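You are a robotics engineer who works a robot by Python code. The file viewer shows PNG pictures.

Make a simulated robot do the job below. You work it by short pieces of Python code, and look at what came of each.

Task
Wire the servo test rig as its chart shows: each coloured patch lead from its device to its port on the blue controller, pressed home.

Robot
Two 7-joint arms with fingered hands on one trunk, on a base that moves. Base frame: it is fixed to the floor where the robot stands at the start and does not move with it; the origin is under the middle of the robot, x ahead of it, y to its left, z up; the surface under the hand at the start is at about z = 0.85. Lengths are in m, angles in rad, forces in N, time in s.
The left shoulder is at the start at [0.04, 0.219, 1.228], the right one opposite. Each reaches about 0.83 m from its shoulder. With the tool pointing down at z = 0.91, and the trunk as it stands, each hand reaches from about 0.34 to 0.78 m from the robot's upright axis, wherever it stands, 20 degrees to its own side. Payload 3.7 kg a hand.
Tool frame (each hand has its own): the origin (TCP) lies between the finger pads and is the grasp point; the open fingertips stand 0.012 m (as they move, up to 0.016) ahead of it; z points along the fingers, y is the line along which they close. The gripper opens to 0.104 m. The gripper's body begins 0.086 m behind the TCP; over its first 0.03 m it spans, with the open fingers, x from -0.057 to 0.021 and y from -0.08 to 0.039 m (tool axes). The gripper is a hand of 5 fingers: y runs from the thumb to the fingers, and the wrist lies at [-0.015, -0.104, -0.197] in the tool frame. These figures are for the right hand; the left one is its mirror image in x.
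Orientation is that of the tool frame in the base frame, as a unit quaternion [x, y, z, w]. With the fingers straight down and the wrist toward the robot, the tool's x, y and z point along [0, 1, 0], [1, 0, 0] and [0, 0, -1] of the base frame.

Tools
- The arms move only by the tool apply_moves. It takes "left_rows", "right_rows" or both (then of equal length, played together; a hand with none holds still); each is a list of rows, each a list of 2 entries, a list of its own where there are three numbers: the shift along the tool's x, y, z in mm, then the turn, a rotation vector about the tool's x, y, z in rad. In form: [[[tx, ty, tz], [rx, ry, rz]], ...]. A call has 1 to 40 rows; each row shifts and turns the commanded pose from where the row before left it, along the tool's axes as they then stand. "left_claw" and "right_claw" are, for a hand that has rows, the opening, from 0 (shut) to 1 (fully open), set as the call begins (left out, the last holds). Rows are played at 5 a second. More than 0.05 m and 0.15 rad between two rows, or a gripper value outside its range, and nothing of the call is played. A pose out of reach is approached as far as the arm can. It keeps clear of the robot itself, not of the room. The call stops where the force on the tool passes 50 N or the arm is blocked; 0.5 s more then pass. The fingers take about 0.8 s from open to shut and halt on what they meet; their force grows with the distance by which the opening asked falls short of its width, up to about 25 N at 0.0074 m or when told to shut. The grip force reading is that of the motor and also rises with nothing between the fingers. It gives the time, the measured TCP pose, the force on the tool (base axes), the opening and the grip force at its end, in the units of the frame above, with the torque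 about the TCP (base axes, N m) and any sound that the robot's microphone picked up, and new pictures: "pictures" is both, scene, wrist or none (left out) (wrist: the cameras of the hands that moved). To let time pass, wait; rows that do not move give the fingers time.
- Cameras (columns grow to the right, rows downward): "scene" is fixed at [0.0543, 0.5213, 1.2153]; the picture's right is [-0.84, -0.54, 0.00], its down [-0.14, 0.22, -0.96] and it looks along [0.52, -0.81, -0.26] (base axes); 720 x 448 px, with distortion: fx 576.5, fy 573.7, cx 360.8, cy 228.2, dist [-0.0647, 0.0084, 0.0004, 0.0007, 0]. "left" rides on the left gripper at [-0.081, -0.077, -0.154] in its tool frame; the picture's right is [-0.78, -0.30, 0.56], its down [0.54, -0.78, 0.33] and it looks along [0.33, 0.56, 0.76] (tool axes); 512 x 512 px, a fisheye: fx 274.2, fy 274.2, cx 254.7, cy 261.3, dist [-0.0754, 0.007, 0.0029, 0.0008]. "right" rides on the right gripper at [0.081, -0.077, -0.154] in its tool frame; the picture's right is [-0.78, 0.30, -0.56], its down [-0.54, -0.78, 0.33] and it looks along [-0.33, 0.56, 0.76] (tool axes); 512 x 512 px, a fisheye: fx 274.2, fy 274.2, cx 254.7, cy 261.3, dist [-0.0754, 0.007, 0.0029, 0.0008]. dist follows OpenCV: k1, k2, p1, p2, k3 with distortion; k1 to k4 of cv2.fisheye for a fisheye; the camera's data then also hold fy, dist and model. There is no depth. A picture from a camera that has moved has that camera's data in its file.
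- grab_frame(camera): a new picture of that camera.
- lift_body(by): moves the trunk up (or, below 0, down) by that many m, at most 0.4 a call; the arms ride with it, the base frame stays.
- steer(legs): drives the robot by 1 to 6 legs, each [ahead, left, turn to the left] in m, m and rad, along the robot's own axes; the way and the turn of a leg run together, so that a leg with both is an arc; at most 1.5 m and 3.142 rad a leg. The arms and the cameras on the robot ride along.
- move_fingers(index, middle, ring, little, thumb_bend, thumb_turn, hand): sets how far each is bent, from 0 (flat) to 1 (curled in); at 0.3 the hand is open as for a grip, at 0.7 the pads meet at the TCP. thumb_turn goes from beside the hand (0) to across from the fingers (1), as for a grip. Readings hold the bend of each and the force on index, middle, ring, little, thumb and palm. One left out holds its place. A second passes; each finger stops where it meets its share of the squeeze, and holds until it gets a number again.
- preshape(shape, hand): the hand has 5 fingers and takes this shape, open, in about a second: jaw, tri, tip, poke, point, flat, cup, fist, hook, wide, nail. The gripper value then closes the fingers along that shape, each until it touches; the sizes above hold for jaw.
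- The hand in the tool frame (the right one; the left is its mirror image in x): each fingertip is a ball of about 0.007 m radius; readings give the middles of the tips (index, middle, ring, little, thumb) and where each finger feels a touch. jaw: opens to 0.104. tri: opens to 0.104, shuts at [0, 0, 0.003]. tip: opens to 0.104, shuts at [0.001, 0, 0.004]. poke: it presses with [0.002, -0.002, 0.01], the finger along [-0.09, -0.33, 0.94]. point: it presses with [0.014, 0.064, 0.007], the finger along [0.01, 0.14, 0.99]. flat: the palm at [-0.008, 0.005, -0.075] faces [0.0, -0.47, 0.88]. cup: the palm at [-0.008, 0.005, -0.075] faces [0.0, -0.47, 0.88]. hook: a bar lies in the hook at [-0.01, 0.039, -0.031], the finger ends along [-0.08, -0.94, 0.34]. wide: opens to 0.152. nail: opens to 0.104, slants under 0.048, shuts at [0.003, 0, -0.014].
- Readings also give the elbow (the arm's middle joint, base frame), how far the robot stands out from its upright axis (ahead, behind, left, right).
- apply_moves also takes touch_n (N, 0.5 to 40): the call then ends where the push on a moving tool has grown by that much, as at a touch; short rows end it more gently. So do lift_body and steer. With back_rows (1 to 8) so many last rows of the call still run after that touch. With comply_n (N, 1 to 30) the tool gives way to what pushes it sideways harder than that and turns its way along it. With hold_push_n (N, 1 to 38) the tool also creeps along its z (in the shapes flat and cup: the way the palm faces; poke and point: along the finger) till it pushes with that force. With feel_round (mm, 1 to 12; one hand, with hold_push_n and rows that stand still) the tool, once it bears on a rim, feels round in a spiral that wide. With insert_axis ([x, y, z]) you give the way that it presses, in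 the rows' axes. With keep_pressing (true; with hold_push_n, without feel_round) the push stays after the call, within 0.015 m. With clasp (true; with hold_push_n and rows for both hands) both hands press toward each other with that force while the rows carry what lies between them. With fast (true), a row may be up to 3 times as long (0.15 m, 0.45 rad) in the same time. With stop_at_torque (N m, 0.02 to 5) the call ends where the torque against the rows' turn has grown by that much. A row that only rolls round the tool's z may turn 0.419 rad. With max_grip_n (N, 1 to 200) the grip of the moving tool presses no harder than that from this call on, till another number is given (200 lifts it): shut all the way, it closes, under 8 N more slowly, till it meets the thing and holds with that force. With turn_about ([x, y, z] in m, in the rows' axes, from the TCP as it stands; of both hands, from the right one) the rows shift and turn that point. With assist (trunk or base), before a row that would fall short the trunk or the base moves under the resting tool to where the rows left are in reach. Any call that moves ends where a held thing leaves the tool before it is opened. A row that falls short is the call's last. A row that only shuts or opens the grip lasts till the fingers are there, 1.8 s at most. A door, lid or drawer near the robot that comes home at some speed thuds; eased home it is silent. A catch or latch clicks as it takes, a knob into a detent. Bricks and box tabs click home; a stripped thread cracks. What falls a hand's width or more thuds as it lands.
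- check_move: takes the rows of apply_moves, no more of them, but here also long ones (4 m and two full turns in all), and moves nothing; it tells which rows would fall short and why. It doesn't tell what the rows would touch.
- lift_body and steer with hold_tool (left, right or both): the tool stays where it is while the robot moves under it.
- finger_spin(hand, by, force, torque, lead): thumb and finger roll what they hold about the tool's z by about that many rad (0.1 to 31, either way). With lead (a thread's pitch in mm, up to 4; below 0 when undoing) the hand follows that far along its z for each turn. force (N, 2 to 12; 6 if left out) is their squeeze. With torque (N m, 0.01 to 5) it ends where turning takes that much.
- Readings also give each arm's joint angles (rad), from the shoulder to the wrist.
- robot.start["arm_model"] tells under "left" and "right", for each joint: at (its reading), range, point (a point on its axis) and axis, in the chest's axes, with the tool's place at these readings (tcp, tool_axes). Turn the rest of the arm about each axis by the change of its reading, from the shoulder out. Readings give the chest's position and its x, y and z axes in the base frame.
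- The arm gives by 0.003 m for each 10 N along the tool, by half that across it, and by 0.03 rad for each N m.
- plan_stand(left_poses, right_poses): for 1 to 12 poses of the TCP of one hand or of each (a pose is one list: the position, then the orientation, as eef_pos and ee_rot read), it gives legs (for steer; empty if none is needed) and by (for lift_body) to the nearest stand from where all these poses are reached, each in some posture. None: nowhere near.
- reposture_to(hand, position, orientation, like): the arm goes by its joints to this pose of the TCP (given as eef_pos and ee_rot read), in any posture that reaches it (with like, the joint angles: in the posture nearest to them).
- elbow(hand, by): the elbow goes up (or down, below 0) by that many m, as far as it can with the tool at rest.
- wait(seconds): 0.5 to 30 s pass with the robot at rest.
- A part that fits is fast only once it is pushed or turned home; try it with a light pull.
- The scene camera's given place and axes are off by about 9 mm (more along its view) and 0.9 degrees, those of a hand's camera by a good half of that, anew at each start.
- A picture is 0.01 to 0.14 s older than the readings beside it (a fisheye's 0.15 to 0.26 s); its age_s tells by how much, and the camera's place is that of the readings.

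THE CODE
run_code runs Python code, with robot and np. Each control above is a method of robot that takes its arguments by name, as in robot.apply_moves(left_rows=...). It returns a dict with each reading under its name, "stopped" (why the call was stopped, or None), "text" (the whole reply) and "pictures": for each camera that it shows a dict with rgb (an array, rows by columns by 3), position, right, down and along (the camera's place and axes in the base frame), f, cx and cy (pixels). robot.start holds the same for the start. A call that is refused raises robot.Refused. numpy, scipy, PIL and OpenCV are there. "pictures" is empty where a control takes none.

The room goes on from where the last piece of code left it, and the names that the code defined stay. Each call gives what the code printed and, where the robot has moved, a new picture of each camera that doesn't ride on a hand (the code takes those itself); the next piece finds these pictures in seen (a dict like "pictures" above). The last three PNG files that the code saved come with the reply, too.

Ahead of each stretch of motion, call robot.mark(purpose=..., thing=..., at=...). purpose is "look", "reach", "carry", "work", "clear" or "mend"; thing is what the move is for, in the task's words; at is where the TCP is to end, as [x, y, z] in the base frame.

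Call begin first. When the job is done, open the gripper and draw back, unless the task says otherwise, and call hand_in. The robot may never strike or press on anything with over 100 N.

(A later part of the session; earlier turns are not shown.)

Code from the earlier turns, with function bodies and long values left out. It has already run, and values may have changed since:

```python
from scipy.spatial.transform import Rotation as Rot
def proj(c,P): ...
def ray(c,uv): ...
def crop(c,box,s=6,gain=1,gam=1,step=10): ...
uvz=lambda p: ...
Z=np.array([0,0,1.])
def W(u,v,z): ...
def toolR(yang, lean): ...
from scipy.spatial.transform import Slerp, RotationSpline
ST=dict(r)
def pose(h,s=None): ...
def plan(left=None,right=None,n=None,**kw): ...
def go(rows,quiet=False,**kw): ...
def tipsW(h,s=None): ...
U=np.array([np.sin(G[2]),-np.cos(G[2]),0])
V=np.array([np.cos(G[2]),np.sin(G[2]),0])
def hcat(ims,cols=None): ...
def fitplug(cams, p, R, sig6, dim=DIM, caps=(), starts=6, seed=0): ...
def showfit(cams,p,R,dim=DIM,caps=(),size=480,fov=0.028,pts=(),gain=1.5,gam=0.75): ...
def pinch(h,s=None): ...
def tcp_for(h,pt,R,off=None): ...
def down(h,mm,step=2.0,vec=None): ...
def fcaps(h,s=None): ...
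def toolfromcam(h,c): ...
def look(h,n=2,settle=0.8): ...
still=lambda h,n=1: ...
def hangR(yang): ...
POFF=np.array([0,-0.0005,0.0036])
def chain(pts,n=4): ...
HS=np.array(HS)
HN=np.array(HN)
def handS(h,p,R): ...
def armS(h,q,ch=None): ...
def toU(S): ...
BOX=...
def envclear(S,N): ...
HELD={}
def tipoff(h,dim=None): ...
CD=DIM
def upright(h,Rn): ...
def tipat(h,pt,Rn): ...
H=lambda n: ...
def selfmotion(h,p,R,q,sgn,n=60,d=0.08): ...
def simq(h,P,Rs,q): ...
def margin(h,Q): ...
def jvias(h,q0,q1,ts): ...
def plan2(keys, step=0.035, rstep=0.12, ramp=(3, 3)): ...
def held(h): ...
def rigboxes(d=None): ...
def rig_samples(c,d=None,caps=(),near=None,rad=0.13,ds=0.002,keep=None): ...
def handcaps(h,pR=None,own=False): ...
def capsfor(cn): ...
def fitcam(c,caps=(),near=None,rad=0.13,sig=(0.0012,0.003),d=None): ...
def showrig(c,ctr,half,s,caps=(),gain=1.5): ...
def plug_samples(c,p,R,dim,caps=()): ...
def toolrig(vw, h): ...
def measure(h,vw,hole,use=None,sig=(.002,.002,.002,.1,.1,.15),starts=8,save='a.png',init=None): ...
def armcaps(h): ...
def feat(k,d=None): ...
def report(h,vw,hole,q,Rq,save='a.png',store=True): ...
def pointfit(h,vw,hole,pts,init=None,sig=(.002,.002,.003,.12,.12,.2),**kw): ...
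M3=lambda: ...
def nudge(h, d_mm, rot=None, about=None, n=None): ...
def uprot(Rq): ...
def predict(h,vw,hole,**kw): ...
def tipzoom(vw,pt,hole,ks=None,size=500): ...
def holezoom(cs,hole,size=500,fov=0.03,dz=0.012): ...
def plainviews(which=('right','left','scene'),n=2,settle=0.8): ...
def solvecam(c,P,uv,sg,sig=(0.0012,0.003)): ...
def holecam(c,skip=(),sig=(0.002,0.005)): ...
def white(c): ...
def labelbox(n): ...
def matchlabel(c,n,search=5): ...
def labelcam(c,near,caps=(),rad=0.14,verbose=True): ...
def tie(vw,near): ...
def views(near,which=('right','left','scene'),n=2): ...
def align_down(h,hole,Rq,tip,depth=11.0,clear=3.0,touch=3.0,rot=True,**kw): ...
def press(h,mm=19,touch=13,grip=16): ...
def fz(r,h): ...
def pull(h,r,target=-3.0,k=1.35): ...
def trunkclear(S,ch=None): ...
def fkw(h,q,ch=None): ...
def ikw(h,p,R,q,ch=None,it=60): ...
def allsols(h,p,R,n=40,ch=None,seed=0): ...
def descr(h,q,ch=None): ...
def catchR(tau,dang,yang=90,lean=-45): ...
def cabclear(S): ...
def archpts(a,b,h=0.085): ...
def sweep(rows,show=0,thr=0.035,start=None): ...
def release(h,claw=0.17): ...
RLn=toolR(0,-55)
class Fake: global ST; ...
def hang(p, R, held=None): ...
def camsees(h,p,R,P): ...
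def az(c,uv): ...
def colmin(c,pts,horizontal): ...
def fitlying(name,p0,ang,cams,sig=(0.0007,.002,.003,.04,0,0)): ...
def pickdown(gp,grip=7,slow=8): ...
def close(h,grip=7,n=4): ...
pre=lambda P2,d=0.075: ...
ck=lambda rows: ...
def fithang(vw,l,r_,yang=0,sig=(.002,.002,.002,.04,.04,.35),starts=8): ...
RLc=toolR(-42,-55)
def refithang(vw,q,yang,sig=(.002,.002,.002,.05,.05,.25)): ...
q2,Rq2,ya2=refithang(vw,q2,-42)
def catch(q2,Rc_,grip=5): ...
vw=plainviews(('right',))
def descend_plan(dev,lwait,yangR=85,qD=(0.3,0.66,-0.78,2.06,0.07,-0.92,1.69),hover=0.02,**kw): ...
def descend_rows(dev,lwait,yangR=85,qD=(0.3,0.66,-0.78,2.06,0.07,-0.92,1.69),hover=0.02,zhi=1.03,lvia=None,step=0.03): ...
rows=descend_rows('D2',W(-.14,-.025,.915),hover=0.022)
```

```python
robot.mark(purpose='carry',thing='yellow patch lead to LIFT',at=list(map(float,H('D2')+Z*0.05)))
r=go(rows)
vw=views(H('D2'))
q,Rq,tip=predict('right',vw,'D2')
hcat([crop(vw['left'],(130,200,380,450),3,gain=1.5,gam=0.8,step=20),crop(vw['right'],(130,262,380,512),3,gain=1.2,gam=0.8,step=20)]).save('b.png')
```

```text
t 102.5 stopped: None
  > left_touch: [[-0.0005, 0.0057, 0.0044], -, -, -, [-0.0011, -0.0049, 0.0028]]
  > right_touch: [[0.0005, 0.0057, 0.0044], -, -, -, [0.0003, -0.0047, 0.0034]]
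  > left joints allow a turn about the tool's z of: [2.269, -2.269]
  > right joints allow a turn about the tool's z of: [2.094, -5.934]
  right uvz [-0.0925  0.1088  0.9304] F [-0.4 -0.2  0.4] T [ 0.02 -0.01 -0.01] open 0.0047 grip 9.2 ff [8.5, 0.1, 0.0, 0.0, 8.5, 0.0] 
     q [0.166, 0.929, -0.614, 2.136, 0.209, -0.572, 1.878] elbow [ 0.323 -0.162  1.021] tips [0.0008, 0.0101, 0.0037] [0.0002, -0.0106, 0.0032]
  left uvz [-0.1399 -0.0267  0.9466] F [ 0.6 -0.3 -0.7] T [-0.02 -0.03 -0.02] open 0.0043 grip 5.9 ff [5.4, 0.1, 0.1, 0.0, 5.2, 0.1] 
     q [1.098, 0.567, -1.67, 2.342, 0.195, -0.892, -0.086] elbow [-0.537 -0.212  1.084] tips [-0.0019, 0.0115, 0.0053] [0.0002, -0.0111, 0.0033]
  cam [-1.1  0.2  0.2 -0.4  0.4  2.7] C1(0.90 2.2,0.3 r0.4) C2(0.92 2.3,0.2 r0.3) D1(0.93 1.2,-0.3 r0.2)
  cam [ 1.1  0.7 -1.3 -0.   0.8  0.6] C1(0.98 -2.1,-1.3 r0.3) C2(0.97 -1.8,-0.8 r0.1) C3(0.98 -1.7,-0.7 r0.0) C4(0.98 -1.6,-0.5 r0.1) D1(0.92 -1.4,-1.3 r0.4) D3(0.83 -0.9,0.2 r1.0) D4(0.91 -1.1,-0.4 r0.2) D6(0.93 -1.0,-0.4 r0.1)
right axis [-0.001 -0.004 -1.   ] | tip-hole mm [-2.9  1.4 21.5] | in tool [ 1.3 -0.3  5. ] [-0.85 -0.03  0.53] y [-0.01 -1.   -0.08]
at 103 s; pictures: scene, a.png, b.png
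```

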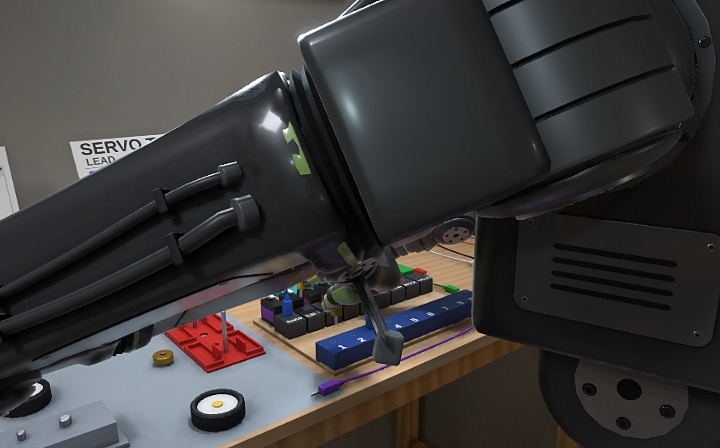

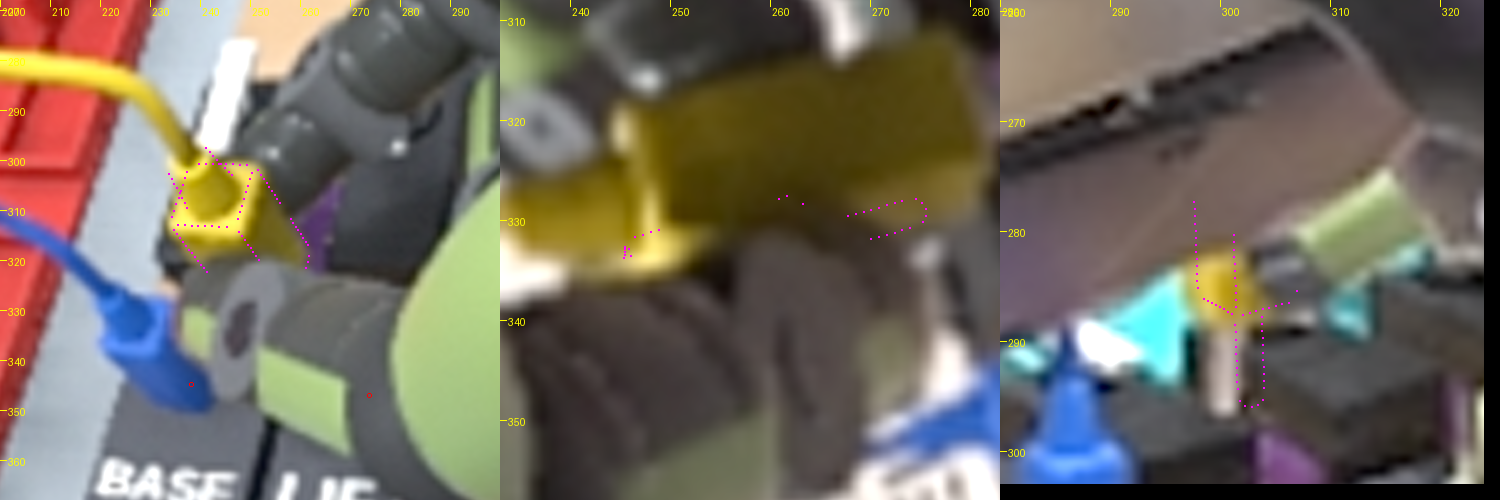

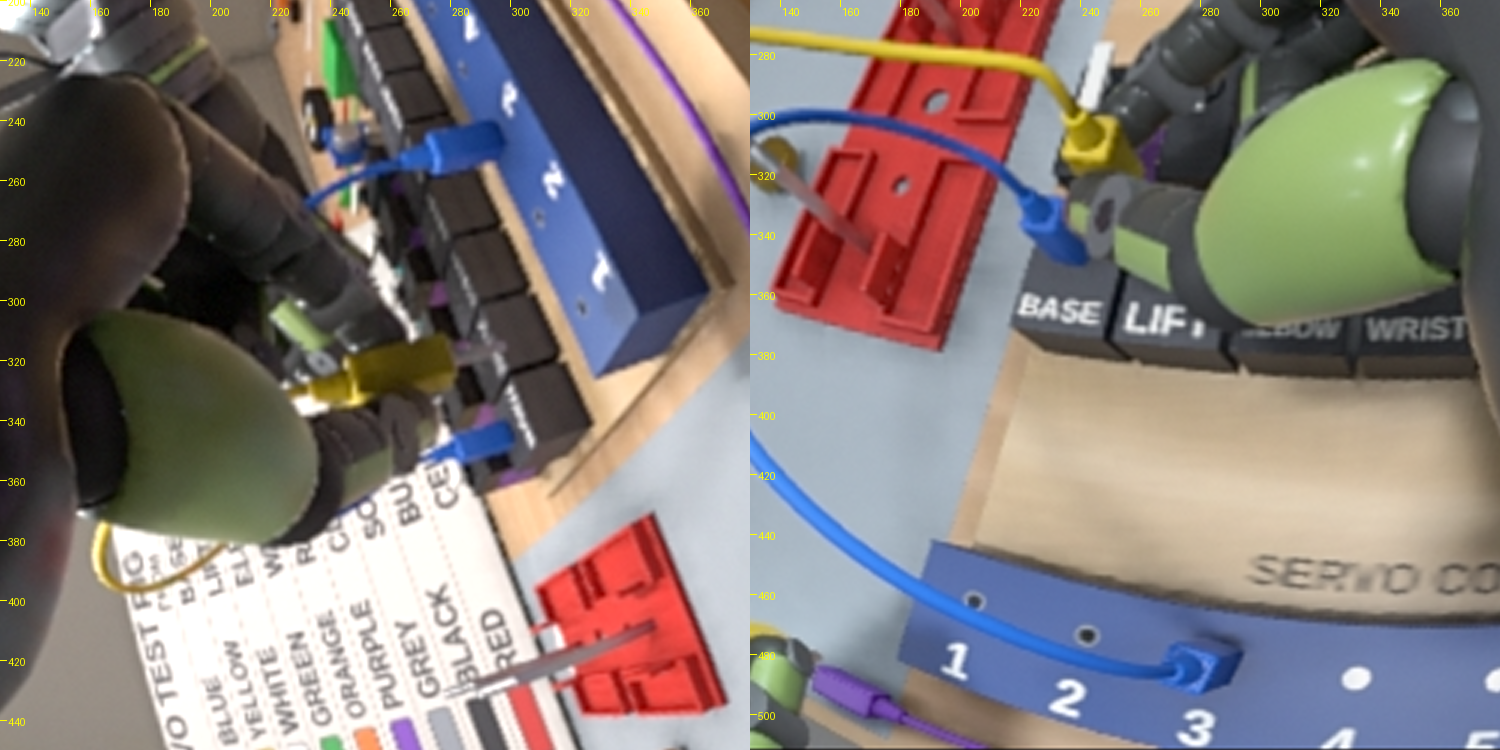

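```python
q,Rq,tip=pointfit('right',vw,'D2',[('scene','tip',(300.3,295.5),.3),('scene','neck',(300.3,287.3),.5),('right',(1,1,-1),(247.5,315),.6),('right',(-1,1,-1),(233.5,313.8),.6),('right',(1,-1,-1),(251,302),.8),('right',(1,-1,1),(262,319),.8),('right','boot',(238.3,301.8),.8)],sig=(.0015,.001,.002,.1,.15,.1))
print('phi',np.degrees(np.arctan2(HELD['right'][1][0,2],HELD['right'][1][2,2])))
p,R=pose('left')
for dz in(0,.015,.025):
    for du in(0,-.02): print(dz,du,camsees('left',p+Z*dz+U*du,R,H('D2')+Z*0.003),camsees('left',p+Z*dz+U*du,R,H('D2')+Z*0.018))
```

```text
resid [('s', 'tip', [(0.0), (0.1)]), ('s', 'neck', [(0.7), (-0.2)]), ('r', (1, 1, -1), [(-0.1), (0.3)]), ('r', (-1, 1, -1), [(0.5), (-0.0)]), ('r', (1, -1, -1), [(0.3), (0.5)]), ('r', (1, -1, 1), [(-1.5), (-1.3)]), ('r', 'boot', [(-0.6), (-1.0)])]
right axis [-0.084  0.052 -0.995] | tip-hole mm [-6.3  3.3 20.6] | in tool [ 1.1 -0.   6.6] [-0.8   0.01  0.6 ] y [-0.04 -1.   -0.03]
phi -53.213999058109906
0 0 [287. 315.] [276. 319.]
0 -0.02 [282. 302.] [271. 305.]
0.015 0 [298. 312.] [287. 315.]
0.015 -0.02 [292. 299.] [282. 302.]
0.025 0 [305. 310.] [294. 313.]
0.025 -0.02 [299. 297.] [289. 300.]
at 103 s; pictures: a.png
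```

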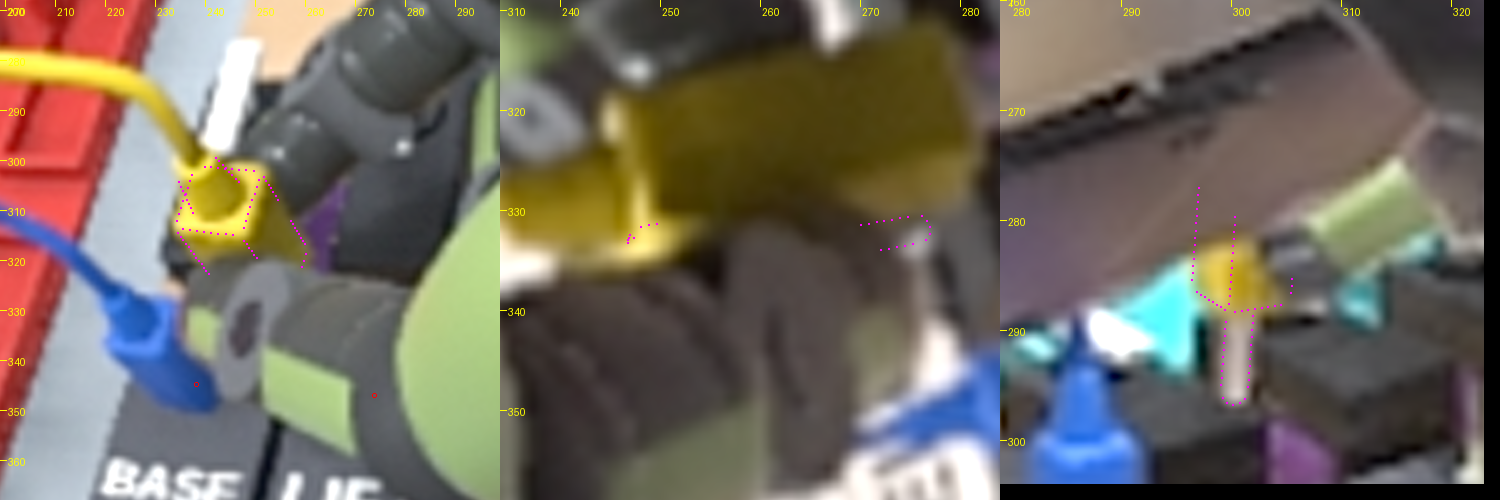

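```python
def merge(*rs):
    n=max(len(v) for r_ in rs for v in r_.values()); return {k:v+[[[0,0,0],[0,0,0]]]*(n-len(v)) for r_ in rs for k,v in r_.items()}
def hover_rows(h,hole,Rq,tip,clear=5.0,n=None,rot=True):
    off=M3()@(tip-H(hole))*1000; p,R=pose(h)
    return nudge(h,(-off[0],-off[1],clear-off[2]),uprot(Rq) if rot else None,p+R@tipoff(h),n=n)
rows=merge(hover_rows('right','D2',Rq,tip,n=4),nudge('left',(-18,0,25),n=4)); sweep(rows,thr=0.015)
r=go(rows,quiet=True)
vw=views(H('D2'))
q,Rq,tip=predict('right',vw,'D2')
tipzoom(vw,tip+Z*0.003,'D2',['left','scene']).save('b.png')
crop(vw['left'],(200,220,340,340),6,gain=1.7,gam=0.75).save('c.png')
```

```text
rows 4 near: [(0.008, 'r:horn', 'little', 3), (0.012, 'r:servo', 'little', 3)]
  end right [ 0.23  0.95 -0.68  2.13  0.28 -0.65  1.84] elbow [ 0.32 -0.15  1.03] min margin 0.39
  end left [ 1.17  0.63 -1.65  2.39  0.29 -0.88 -0.1 ] elbow [-0.55 -0.22  1.11] min margin 0.12
  sep [0.15 0.16]
  cam [-0.3 -0.1  1.4  0.4  1.3  2.2] C1(0.93 0.4,1.7 r0.2) C2(0.93 0.8,1.7 r0.3) D1(0.93 -0.3,0.7 r0.3)
  cam [ 1.5 -0.2 -0.   0.9  0.9  0.1] C1(0.98 -1.8,0.4 r0.1) C2(0.99 -1.8,0.4 r0.1) C3(0.98 -1.8,0.2 r0.2) C4(0.99 -1.6,0.4 r0.1) D1(0.97 -1.5,0.4 r0.1) D2(0.84 -1.2,0.6 r0.3) D3(0.85 -1.0,1.2 r0.9) D4(0.93 -1.3,0.1 r0.2) D5(0.92 -1.2,0.7 r0.3) D6(0.82 -1.5,-0.5 r0.9)
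right axis [ 0.003  0.006 -1.   ] | tip-hole mm [2.  0.4 5.2] | in tool [ 1.1 -0.   6.6] [-0.8   0.01  0.6 ] y [-0.04 -1.   -0.03]
at 104 s; pictures: scene, a.png, b.png, c.png
```

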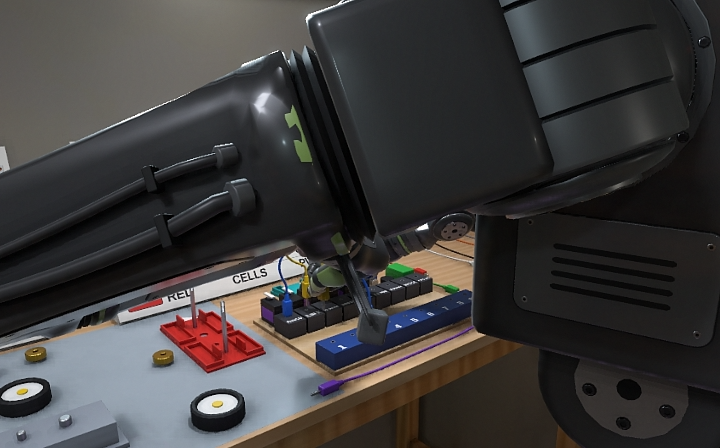

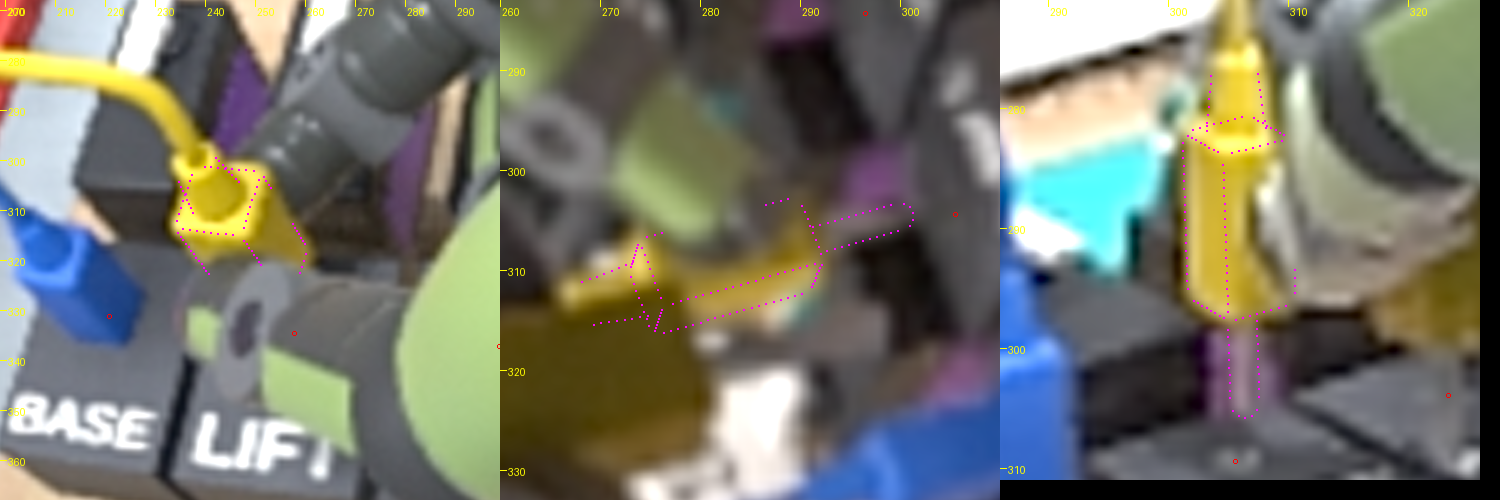

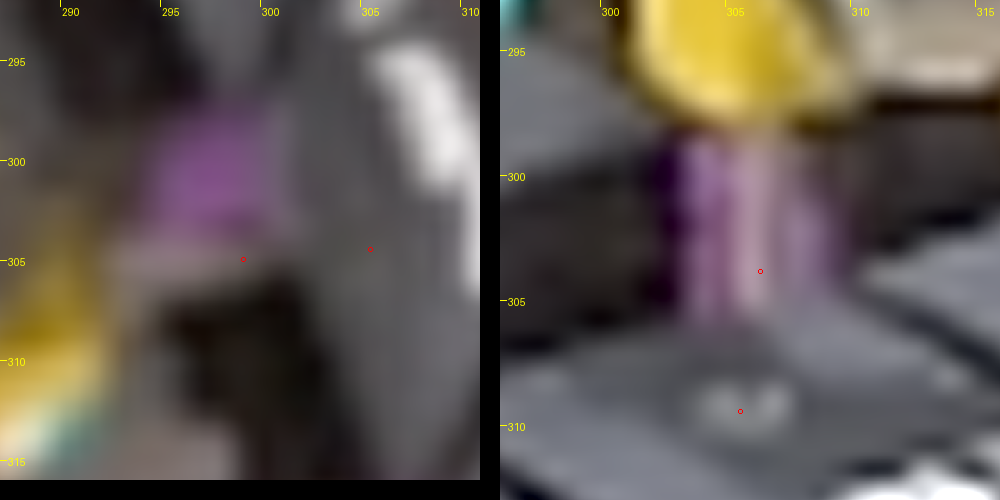

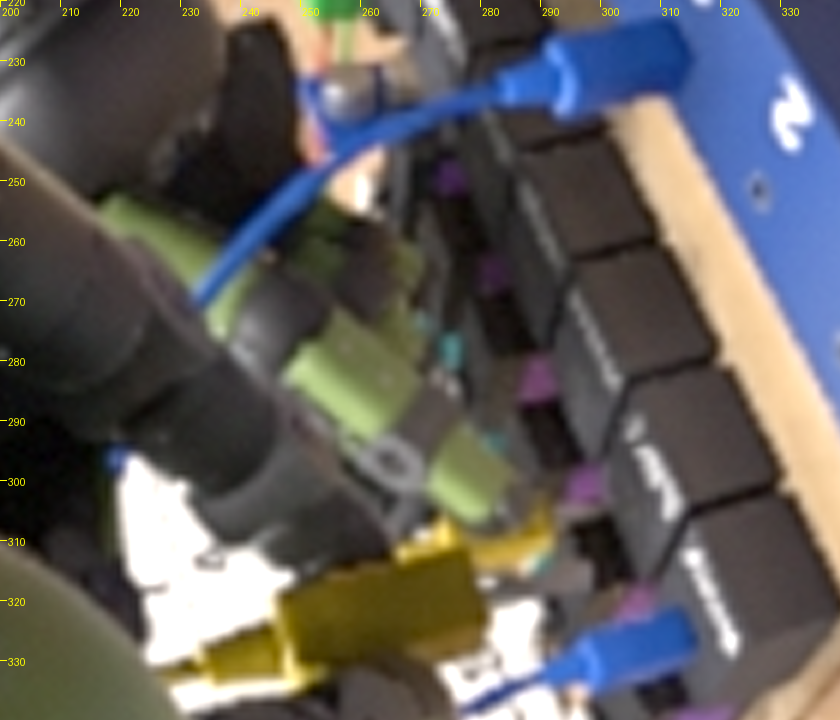

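```python
c=vw['left']
for px in((270.5,264),(270.5,277),(288,304)):
    rr=ray(c,px); print(px,[np.round(uvz(c['position']+rr*(v-uvz(c['position'])[1])/(rr@V)),3) for v in(0.10,0.12,0.14)])
S=handS('right',*toolrig(vw,'right'))
for nm in('middle','ring','little'):
    a=S[HN==nm]; print(nm,np.round(toU(a[[0,4,8]]),3),np.round(proj(c,a[[0,4,8],:3])))
print(ST['right_fingertips'])
```

```text
(270.5, 264) [array([-0.028,  0.1  ,  0.905]), array([-0.015,  0.12 ,  0.899]), array([-0.002,  0.14 ,  0.892])]
(270.5, 277) [array([-0.048,  0.1  ,  0.912]), array([-0.036,  0.12 ,  0.906]), array([-0.024,  0.14 ,  0.9  ])]
(288, 304) [array([-0.093,  0.1  ,  0.904]), array([-0.084,  0.12 ,  0.898]), array([-0.075,  0.14 ,  0.891])]
middle [[-0.047  0.101  0.936]
 [-0.061  0.116  0.922]
 [-0.053  0.138  0.926]] [[253. 280.]
 [265. 293.]
 [260. 297.]]
ring [[-0.031  0.097  0.927]
 [-0.045  0.112  0.914]
 [-0.037  0.133  0.915]] [[256. 268.]
 [268. 280.]
 [264. 284.]]
little [[-0.018  0.093  0.923]
 [-0.03   0.108  0.908]
 [-0.019  0.128  0.908]] [[256. 258.]
 [269. 269.]
 [265. 271.]]
[[0.0008, 0.0101, 0.0037], [-0.0095, -0.0023, -0.0589], [-0.0246, -0.0038, -0.0653], [-0.0373, -0.0047, -0.0703], [0.0002, -0.0106, 0.0032]]
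at 104 s; pictures: none, as the robot has not moved
```

```python
for nm,l in dict(middle=[(-.009,-.002,-.057,.007),(-.009,.006,-.034,.008),(-.01,.028,-.038,.009),(-.01,.028,-.082,.012)],
  ring=[(-.025,-.004,-.064,.007),(-.026,.004,-.042,.008),(-.027,.025,-.045,.009),(-.028,.026,-.082,.012)],
  little=[(-.037,-.005,-.069,.007),(-.039,.002,-.050,.008),(-.043,.022,-.054,.009),(-.046,.02,-.085,.012)]).items(): HS[HN==nm]=np.array(chain(l))
BOX['servo']=(-.137,.041,.128,.158,.85,.8865); BOX['horn']=(-.131,.035,.146,.17,.85,.8975); BOX['sonar']=(.05,.078,.138,.154,.85,.902); BOX['bat']=(.115,.142,.126,.171,.85,.8855)
robot.mark(purpose='work',thing='yellow patch lead into LIFT',at=list(map(float,H('D2')+Z*0.015)))
r=align_down('right','D2',Rq,tip+V*0.0002,depth=9.5,rot=False)
vw=plainviews(('left','scene')); holezoom([vw['left'],vw['scene']],'D2').save('a.png')
```

```text
t 106.6 stopped: stopped in row 11 (right hand): the force on the tool changed by as much as was asked; the commanded pose now lies on the row's line, as far along as the tool got
  > left_touch: [[-0.0006, 0.005, 0.0045], -, -, -, [-0.0003, -0.0055, 0.0033]]
  > right_touch: [[0.0012, 0.0061, 0.0036], -, -, -, [0.0007, -0.0043, 0.0031]]
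  > right joints allow a turn about the tool's z of: [2.094, -5.934]
  > stopped in row 11 (right hand): the force on the tool changed by as much as was asked; the commanded pose now lies on the row's line, as far along as the tool got
  right uvz [-0.0898  0.1069  0.9048] F [ 1.2 -0.4  1.4] T [0.02 0.03 0.01] open 0.0061 grip 16.3 ff [14.7, 0.1, 0.0, 0.0, 14.5, 0.1] 
     q [0.208, 0.929, -0.672, 2.114, 0.257, -0.644, 1.827] elbow [ 0.321 -0.157  1.02 ] tips [0.0008, 0.0101, 0.0037] [0.0002, -0.0097, 0.0034]
tip now (by arm) mm [ 0.1  0.3 -4.9]
at 107 s; pictures: scene, a.png
```

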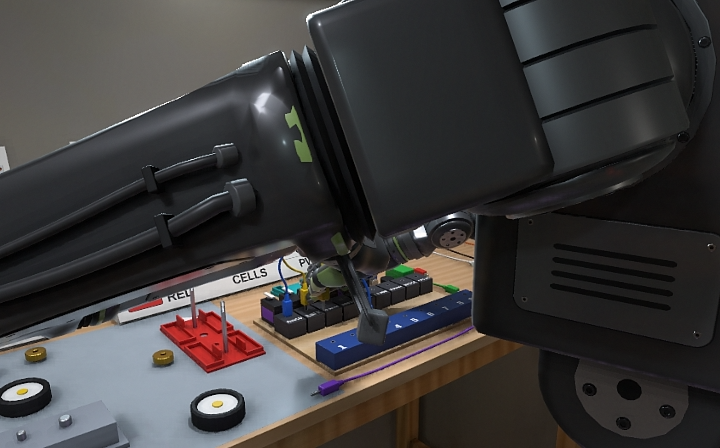

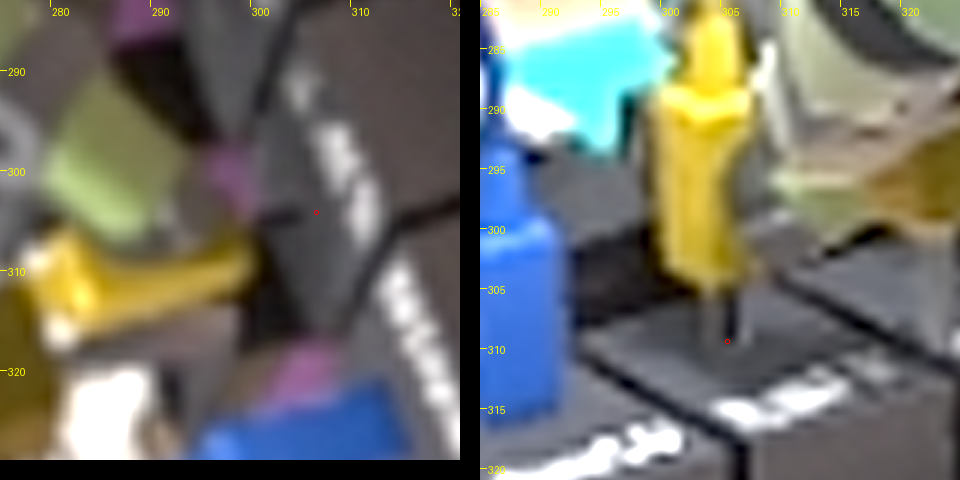

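```python
def leanrows(h,deg,dmm=(0,0,0)):
    p,R=pose(h); return nudge(h,dmm,R[:,1]*np.radians(-deg),p+R@pinch(h))
sweep(nudge('right',(0,0,-12)),thr=0.012); sweep(leanrows('right',8,(0.8,0,-12)),thr=0.012);
```

```text
rows 3 near: [(-0.002, 'r:servo', 'little', 2), (0.002, 'r:dev', 'little', 2), (0.008, 'r:horn', 'middle', 2)]
  end right [ 0.19  0.92 -0.67  2.08  0.23 -0.61  1.83] elbow [ 0.32 -0.16  1.02] min margin 0.41
  rows 3 near: [(0.004, 'r:dev', 'index', 2), (0.005, 'r:servo', 'index', 2), (0.011, 'r:horn', 'ring', 2)]
  end right [ 0.29  0.92 -0.74  2.12  0.28 -0.8   1.76] elbow [ 0.31 -0.14  1.02] min margin 0.39
at 107 s; pictures: none, as the robot has not moved
```

```python
def endpose(h,rows):
    p,R=pose(h)
    for t,rv in rows[h+'_rows']: p=p+R@np.array(t)/1000; R=R@Rot.from_rotvec(rv).as_matrix()
    return p,R
def thendown(h,rows,mm,step=1.5,tail=2):
    p,R=endpose(h,rows); n=int(np.ceil(abs(mm)/step)); v=R.T@(-Z)*mm/n
    return {h+'_rows':rows[h+'_rows']+[[list(map(float,v)),[0,0,0]]]*n+[[[0,0,0],[0,0,0]]]*tail}
z0=uvz(pose('right')[0])
r=go(thendown('right',leanrows('right',8,(0.8,0,-1.5)),18.5),touch_n=14,max_grip_n=20,right_claw=0.0); print('went',(uvz(pose('right')[0])-z0)*1000)
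if 'snap' in r['text']: r=pull('right',r,k=1.2)
vw=plainviews(('left','scene')); holezoom([vw['left'],vw['scene']],'D2').save('a.png')
```

```text
t 110.6 stopped: stopped in row 18 (right hand): the force on the tool changed by as much as was asked; the commanded pose now lies on the row's line, as far along as the tool got
  > left_mean force: [-0.3, 0.69, 0.78]
  > left_touch: [[-0.0008, 0.0058, 0.0035], -, -, -, [-0.0002, -0.0049, 0.0033]]
  > right_mean force: [-0.02, -1.39, 14.14]
  > right_touch: [[0.001, 0.0056, 0.0041], -, -, -, [0.0012, -0.0047, 0.0032]]
  > right joints allow a turn about the tool's z of: [2.094, -5.934]
  > heard: snap
  > stopped in row 18 (right hand): the force on the tool changed by as much as was asked; the commanded pose now lies on the row's line, as far along as the tool got
  right uvz [-0.0894  0.1072  0.8928] F [-0.7  0.5  3. ] T [ 0.02  0.07 -0.02] open 0.0064 grip 20.0 ff [20.0, 0.1, 0.0, 0.1, 20.2, 0.0] 
     q [0.278, 0.909, -0.726, 2.122, 0.274, -0.789, 1.751] elbow [ 0.316 -0.143  1.019] tips [0.0024, 0.0103, 0.0044] [0.0011, -0.0096, 0.0031]
went [  0.3262   0.3059 -12.    ]
  up 14.0: force [0.83, -0.28, -0.34] rose 14.2 ['heard: pop']
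  up 2.2: force [0.51, -0.25, 0.48] rose 16.6 []
  up 2.9: force [-0.35, 0.18, -0.27] rose 17.8 []
at 115 s; pictures: scene, a.png
```

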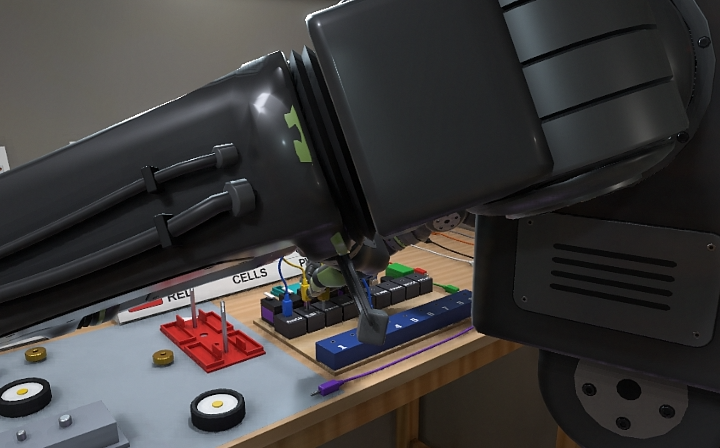

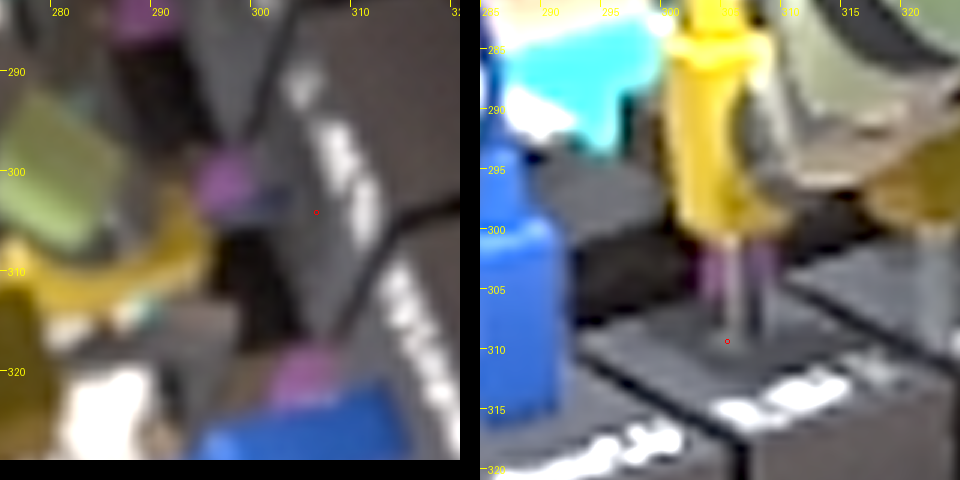

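```python
def fz(r,h): return r[h+'_contact_force'][2] if r['stopped'] or h+'_mean force' not in r else r[h+'_mean force'][2]
def pull(h,r,target=-2.5,k=1.45):
    z0=uvz(pose(h)[0])
    for it in range(3):
        f=fz(r,h)
        if f<target+1.0: break
        mm=min(max((f-target)/k,1.2),11)
        rows=down(h,-mm,3.0); rows[h+'_rows']+=still(h,3)[h+'_rows']; r=go(rows,quiet=True)
        hd=[l for l in r['text'].split('\n') if l.startswith('heard')]
        print('  from %.1f N up %.1f: force'%(f,mm),r.get(h+'_mean force'),'rose %.1f'%((uvz(pose(h)[0])-z0)[2]*1000),hd)
        if hd: break
    return r
vw=views(H('D2'),n=3)
q,Rq,tip=predict('right',vw,'D2')
tipzoom(vw,tip+Z*0.005,'D2',['left','scene']).save('b.png')
```

```text
cam [-1.8 -0.   0.4 -0.2  0.1  3.2] C1(0.93 3.2,1.2 r0.4) C2(0.92 3.4,0.8 r0.2) D1(0.92 2.2,0.3 r0.2)
  cam [ 1.3 -0.5 -0.1 -0.4  1.7 -0.1] C1(0.98 -1.9,0.6 r0.1) C2(0.98 -1.9,0.6 r0.1) C3(0.99 -1.9,0.3 r0.2) C4(0.99 -1.6,0.5 r0.1) D1(0.95 -1.6,0.2 r0.1) D2(0.82 -1.3,0.7 r0.4) D3(0.87 -1.4,0.6 r0.3) D4(0.94 -1.6,0.0 r0.3) D5(0.89 -1.3,0.3 r0.1) D6(0.93 -1.5,-0.2 r0.5)
right axis [ 0.129  0.002 -0.992] | tip-hole mm [5.1 0.1 0.6] | in tool [ 1.1 -0.   6.6] [-0.8   0.01  0.6 ] y [-0.04 -1.   -0.03]
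at 115 s; pictures: a.png, b.png
```

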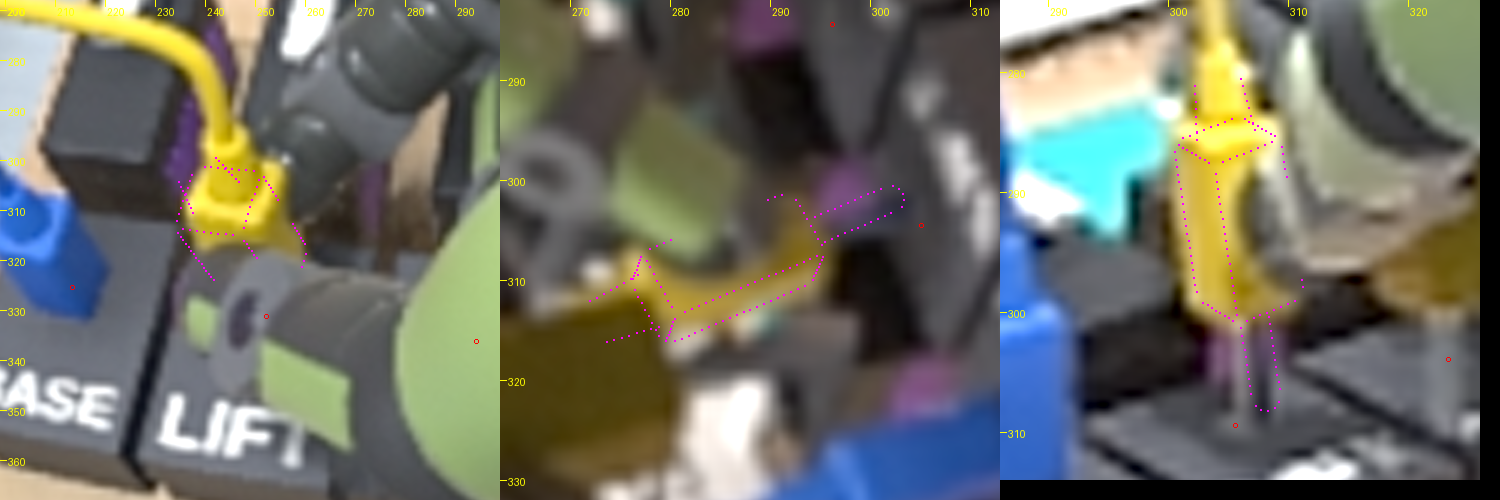

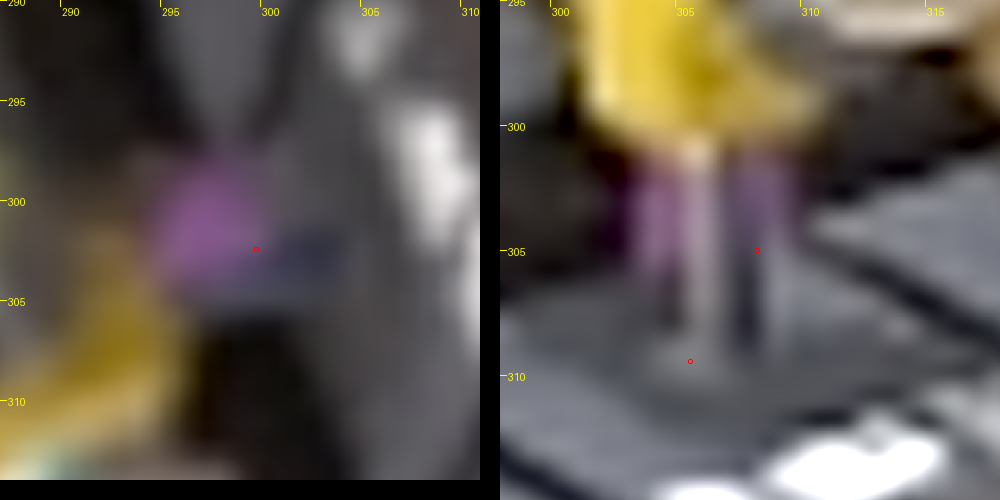

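```python
q,Rq,tip=pointfit('right',vw,'D2',[('scene','tip',(306.9,307.3),.35),('scene','neck',(306.4,299.3),.5),('scene','rear',(305,285),.6),('left','tip',(302.2,303.3),.5),('left','neck',(294.8,305.2),.8),('right','rear',(245.3,306.3),.7),('right','boot',(243.8,298.3),.7)],sig=(.0015,.001,.002,.1,.2,.1))
```

```text
resid [('s', 'tip', [(0.1), (0.2)]), ('s', 'neck', [(0.0), (-0.3)]), ('s', 'rear', [(0.5), (-0.2)]), ('l', 'tip', [(0.6), (0.1)]), ('l', 'neck', [(-1.4), (1.1)]), ('r', 'rear', [(0.5), (-0.2)]), ('r', 'boot', [(-0.9), (0.2)])]
right axis [ 0.012 -0.042 -0.999] | tip-hole mm [ 2.6 -0.1  0.6] | in tool [0.8 1.  6.1] [-0.73 -0.04  0.69] y [ 0.   -1.   -0.06]
at 115 s; pictures: a.png
```

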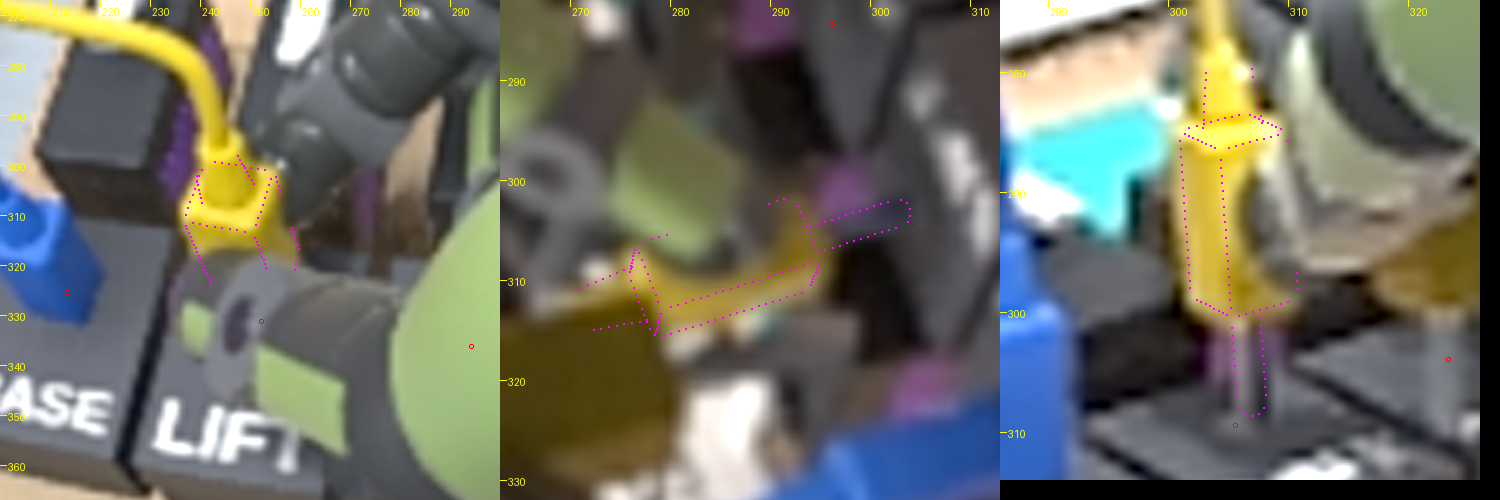

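```python
robot.mark(purpose='mend',thing='yellow patch lead into LIFT again',at=list(map(float,H('D2')+Z*0.015)))
z0=uvz(pose('right')[0])
r=go(thendown('right',nudge('right',(-2.3,0.1,0.6),n=2),11,tail=0),touch_n=3.0,quiet=True); dz=(uvz(pose('right')[0])-z0)[2]*1000; print(r['stopped'],dz,r['right_contact_force'])
if dz<-4.0:
    r=press('right',18,16,20)
    if 'snap' in r['text']: r=pull('right',r)
vw=plainviews(('left','scene')); holezoom([vw['left'],vw['scene']],'D2').save('a.png')
```

```text
stopped in row 7 (right hand): the force on the tool changed by as much as was asked; the commanded pose now lies on the row's line, as far along as the tool got -0.22244904559087786 [-0.1, -1.3, 1.2]
at 117 s; pictures: scene, a.png
```

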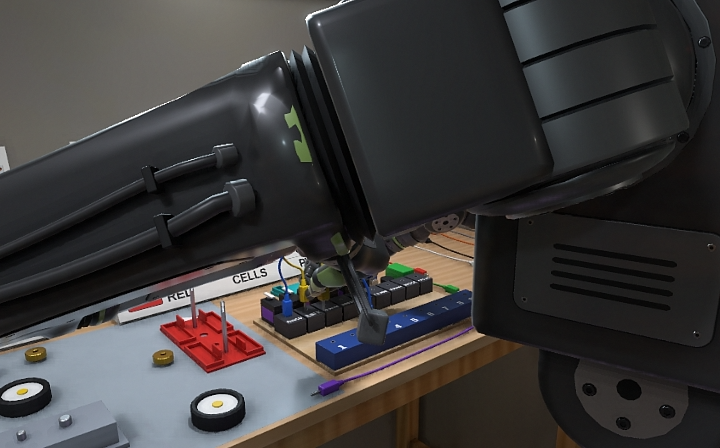

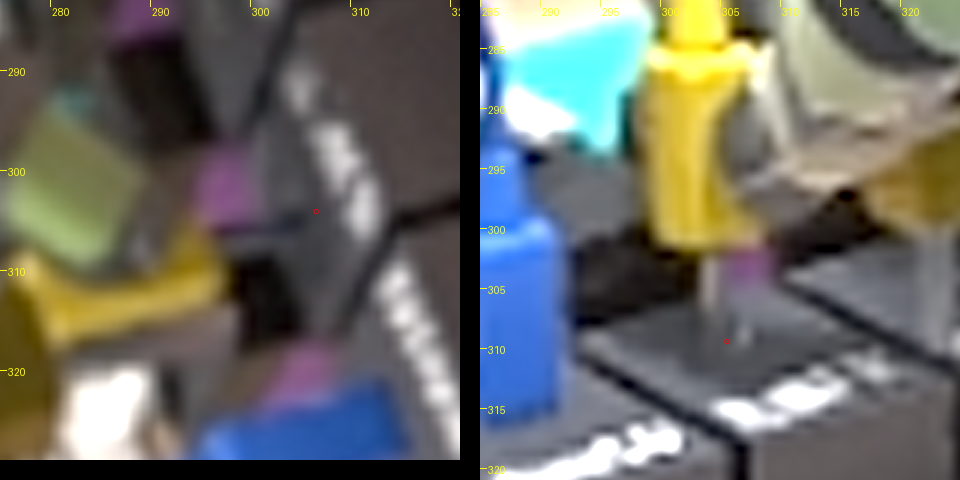

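```python
vw=views(H('D2'),n=4)
q,Rq,tip=predict('right',vw,'D2')
tipzoom(vw,H('D2')+Z*0.005,'D2',['left','scene']).save('b.png')
```

```text
cam [-1.8 -0.9  2.9  1.3  0.3  3.9] C1(0.93 2.7,4.2 r0.3) C2(0.92 3.3,4.2 r0.3) C3(0.90 3.8,3.8 r0.1) D1(0.92 1.8,2.8 r0.2)
  cam [ 1.5 -0.3 -0.1 -0.2  1.8 -0.4] C1(0.98 -2.1,0.4 r0.1) C2(0.99 -2.1,0.3 r0.1) C3(0.99 -1.9,0.2 r0.1) C4(0.99 -1.7,0.4 r0.2) D1(0.95 -1.8,0.2 r0.1) D2(0.82 -1.5,0.7 r0.5) D3(0.93 -1.5,0.4 r0.2) D4(0.95 -1.8,-0.1 r0.4) D5(0.88 -1.4,0.2 r0.2) D6(0.95 -1.6,-0.2 r0.4)
right axis [ 0.01  -0.042 -0.999] | tip-hole mm [-0.7 -0.1 -0.3] | in tool [0.8 1.  6.1] [-0.73 -0.04  0.69] y [ 0.   -1.   -0.06]
at 117 s; pictures: a.png, b.png
```

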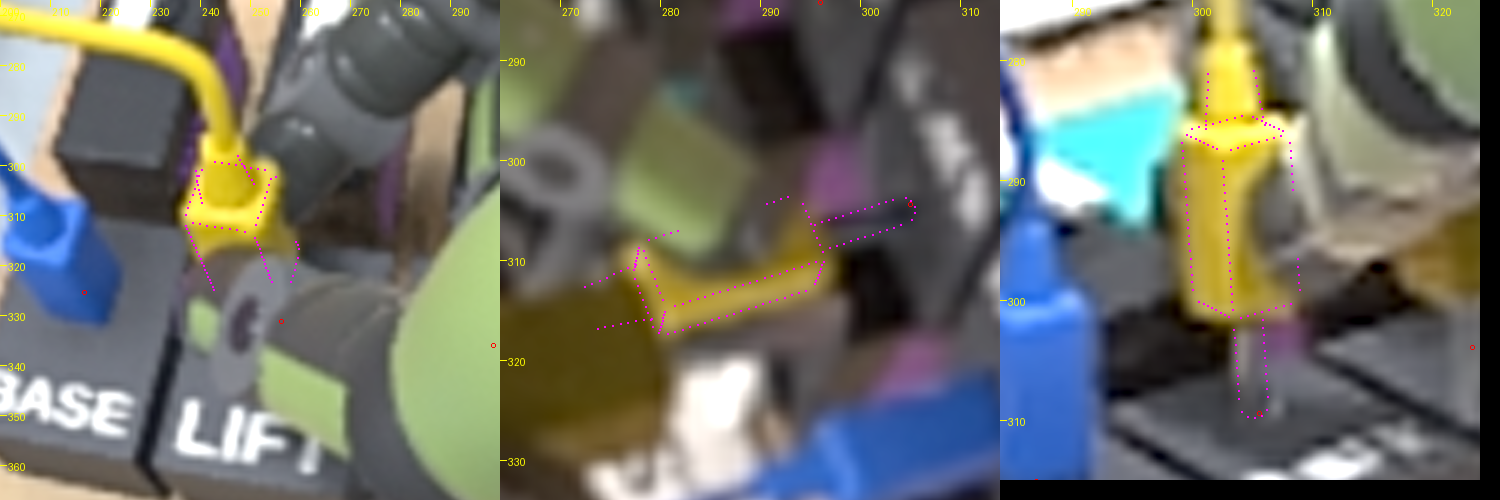

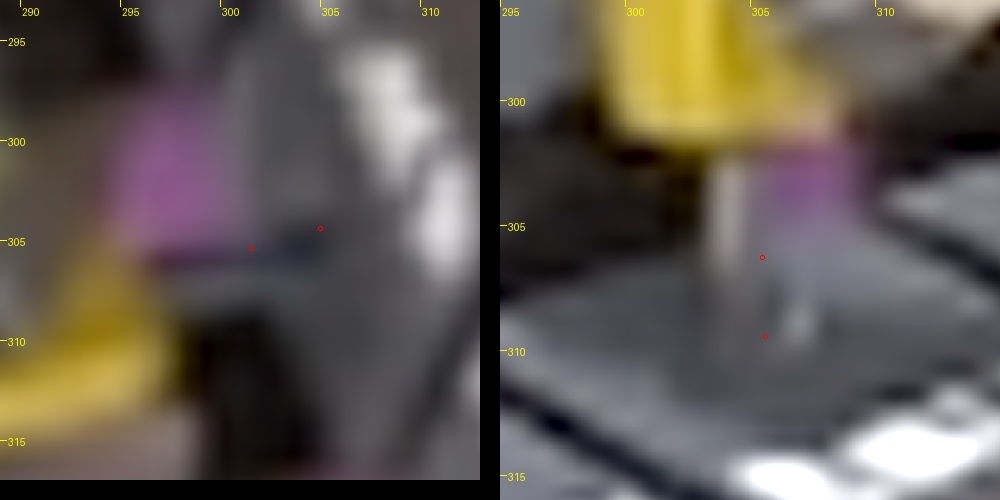

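```python
z0=uvz(pose('right')[0])
r=go(thendown('right',nudge('right',(1.4,-0.3,1.0),n=2),12,tail=0),touch_n=3.0,quiet=True); dz=(uvz(pose('right')[0])-z0)[2]*1000; print(r['stopped'],dz,r['right_contact_force'])
if dz<-3.5:
    r=press('right',18,16,20)
    if 'snap' in r['text']: r=pull('right',r)
vw=plainviews(('left','scene')); holezoom([vw['left'],vw['scene']],'D2').save('a.png')
```

```text
stopped in row 6 (right hand): the force on the tool changed by as much as was asked; the commanded pose now lies on the row's line, as far along as the tool got -1.2757012083262076 [1.6, -1.0, 0.5]
at 119 s; pictures: scene, a.png
```

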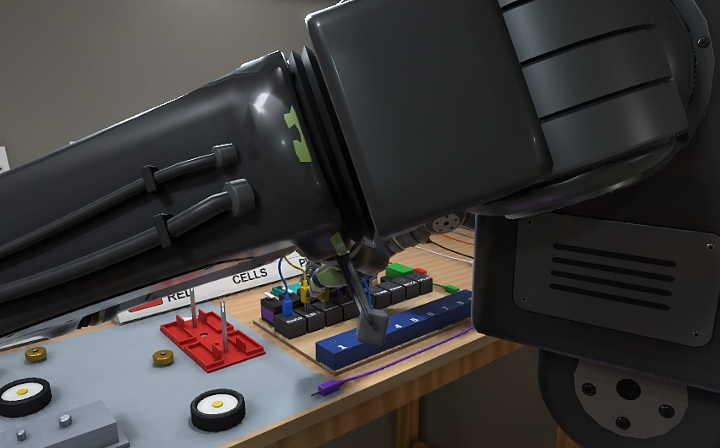

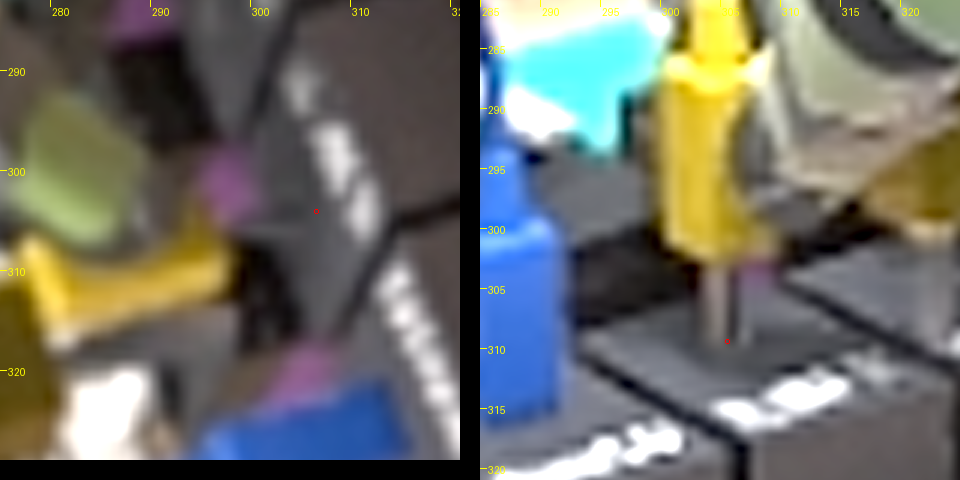

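```python
z0=uvz(pose('right')[0])
r=go(thendown('right',nudge('right',(0.3,1.0,0),n=1),12,tail=2),touch_n=9.0); dz=(uvz(pose('right')[0])-z0)[2]*1000; print(dz)
vw=plainviews(('left','scene')); holezoom([vw['left'],vw['scene']],'D2').save('a.png')
```

```text
t 121.2 stopped: None
  > left_mean force: [-0.29, -0.11, -0.67]
  > left_touch: [[-0.0008, 0.0063, 0.0033], -, -, -, [-0.001, -0.0054, 0.0032]]
  > right_mean force: [-0.25, -0.7, 7.05]
  > right_touch: [[0.001, 0.0071, 0.0027], -, -, -, [0.0014, -0.0035, 0.0025]]
  > right joints allow a turn about the tool's z of: [1.92, -5.934]
  right uvz [-0.0891  0.1085  0.9025] F [0.7 0.8 7. ] T [ 0.06 -0.    0.01] open 0.0053 grip 20.0 ff [18.6, 0.0, 0.0, 0.0, 19.3, 0.0] 
     q [0.279, 0.915, -0.709, 2.135, 0.293, -0.798, 1.74] elbow [ 0.315 -0.144  1.021] tips [0.0008, 0.0076, 0.0047] [0.0006, -0.0095, 0.0021]
-6.500000000000061
at 121 s; pictures: scene, a.png
```

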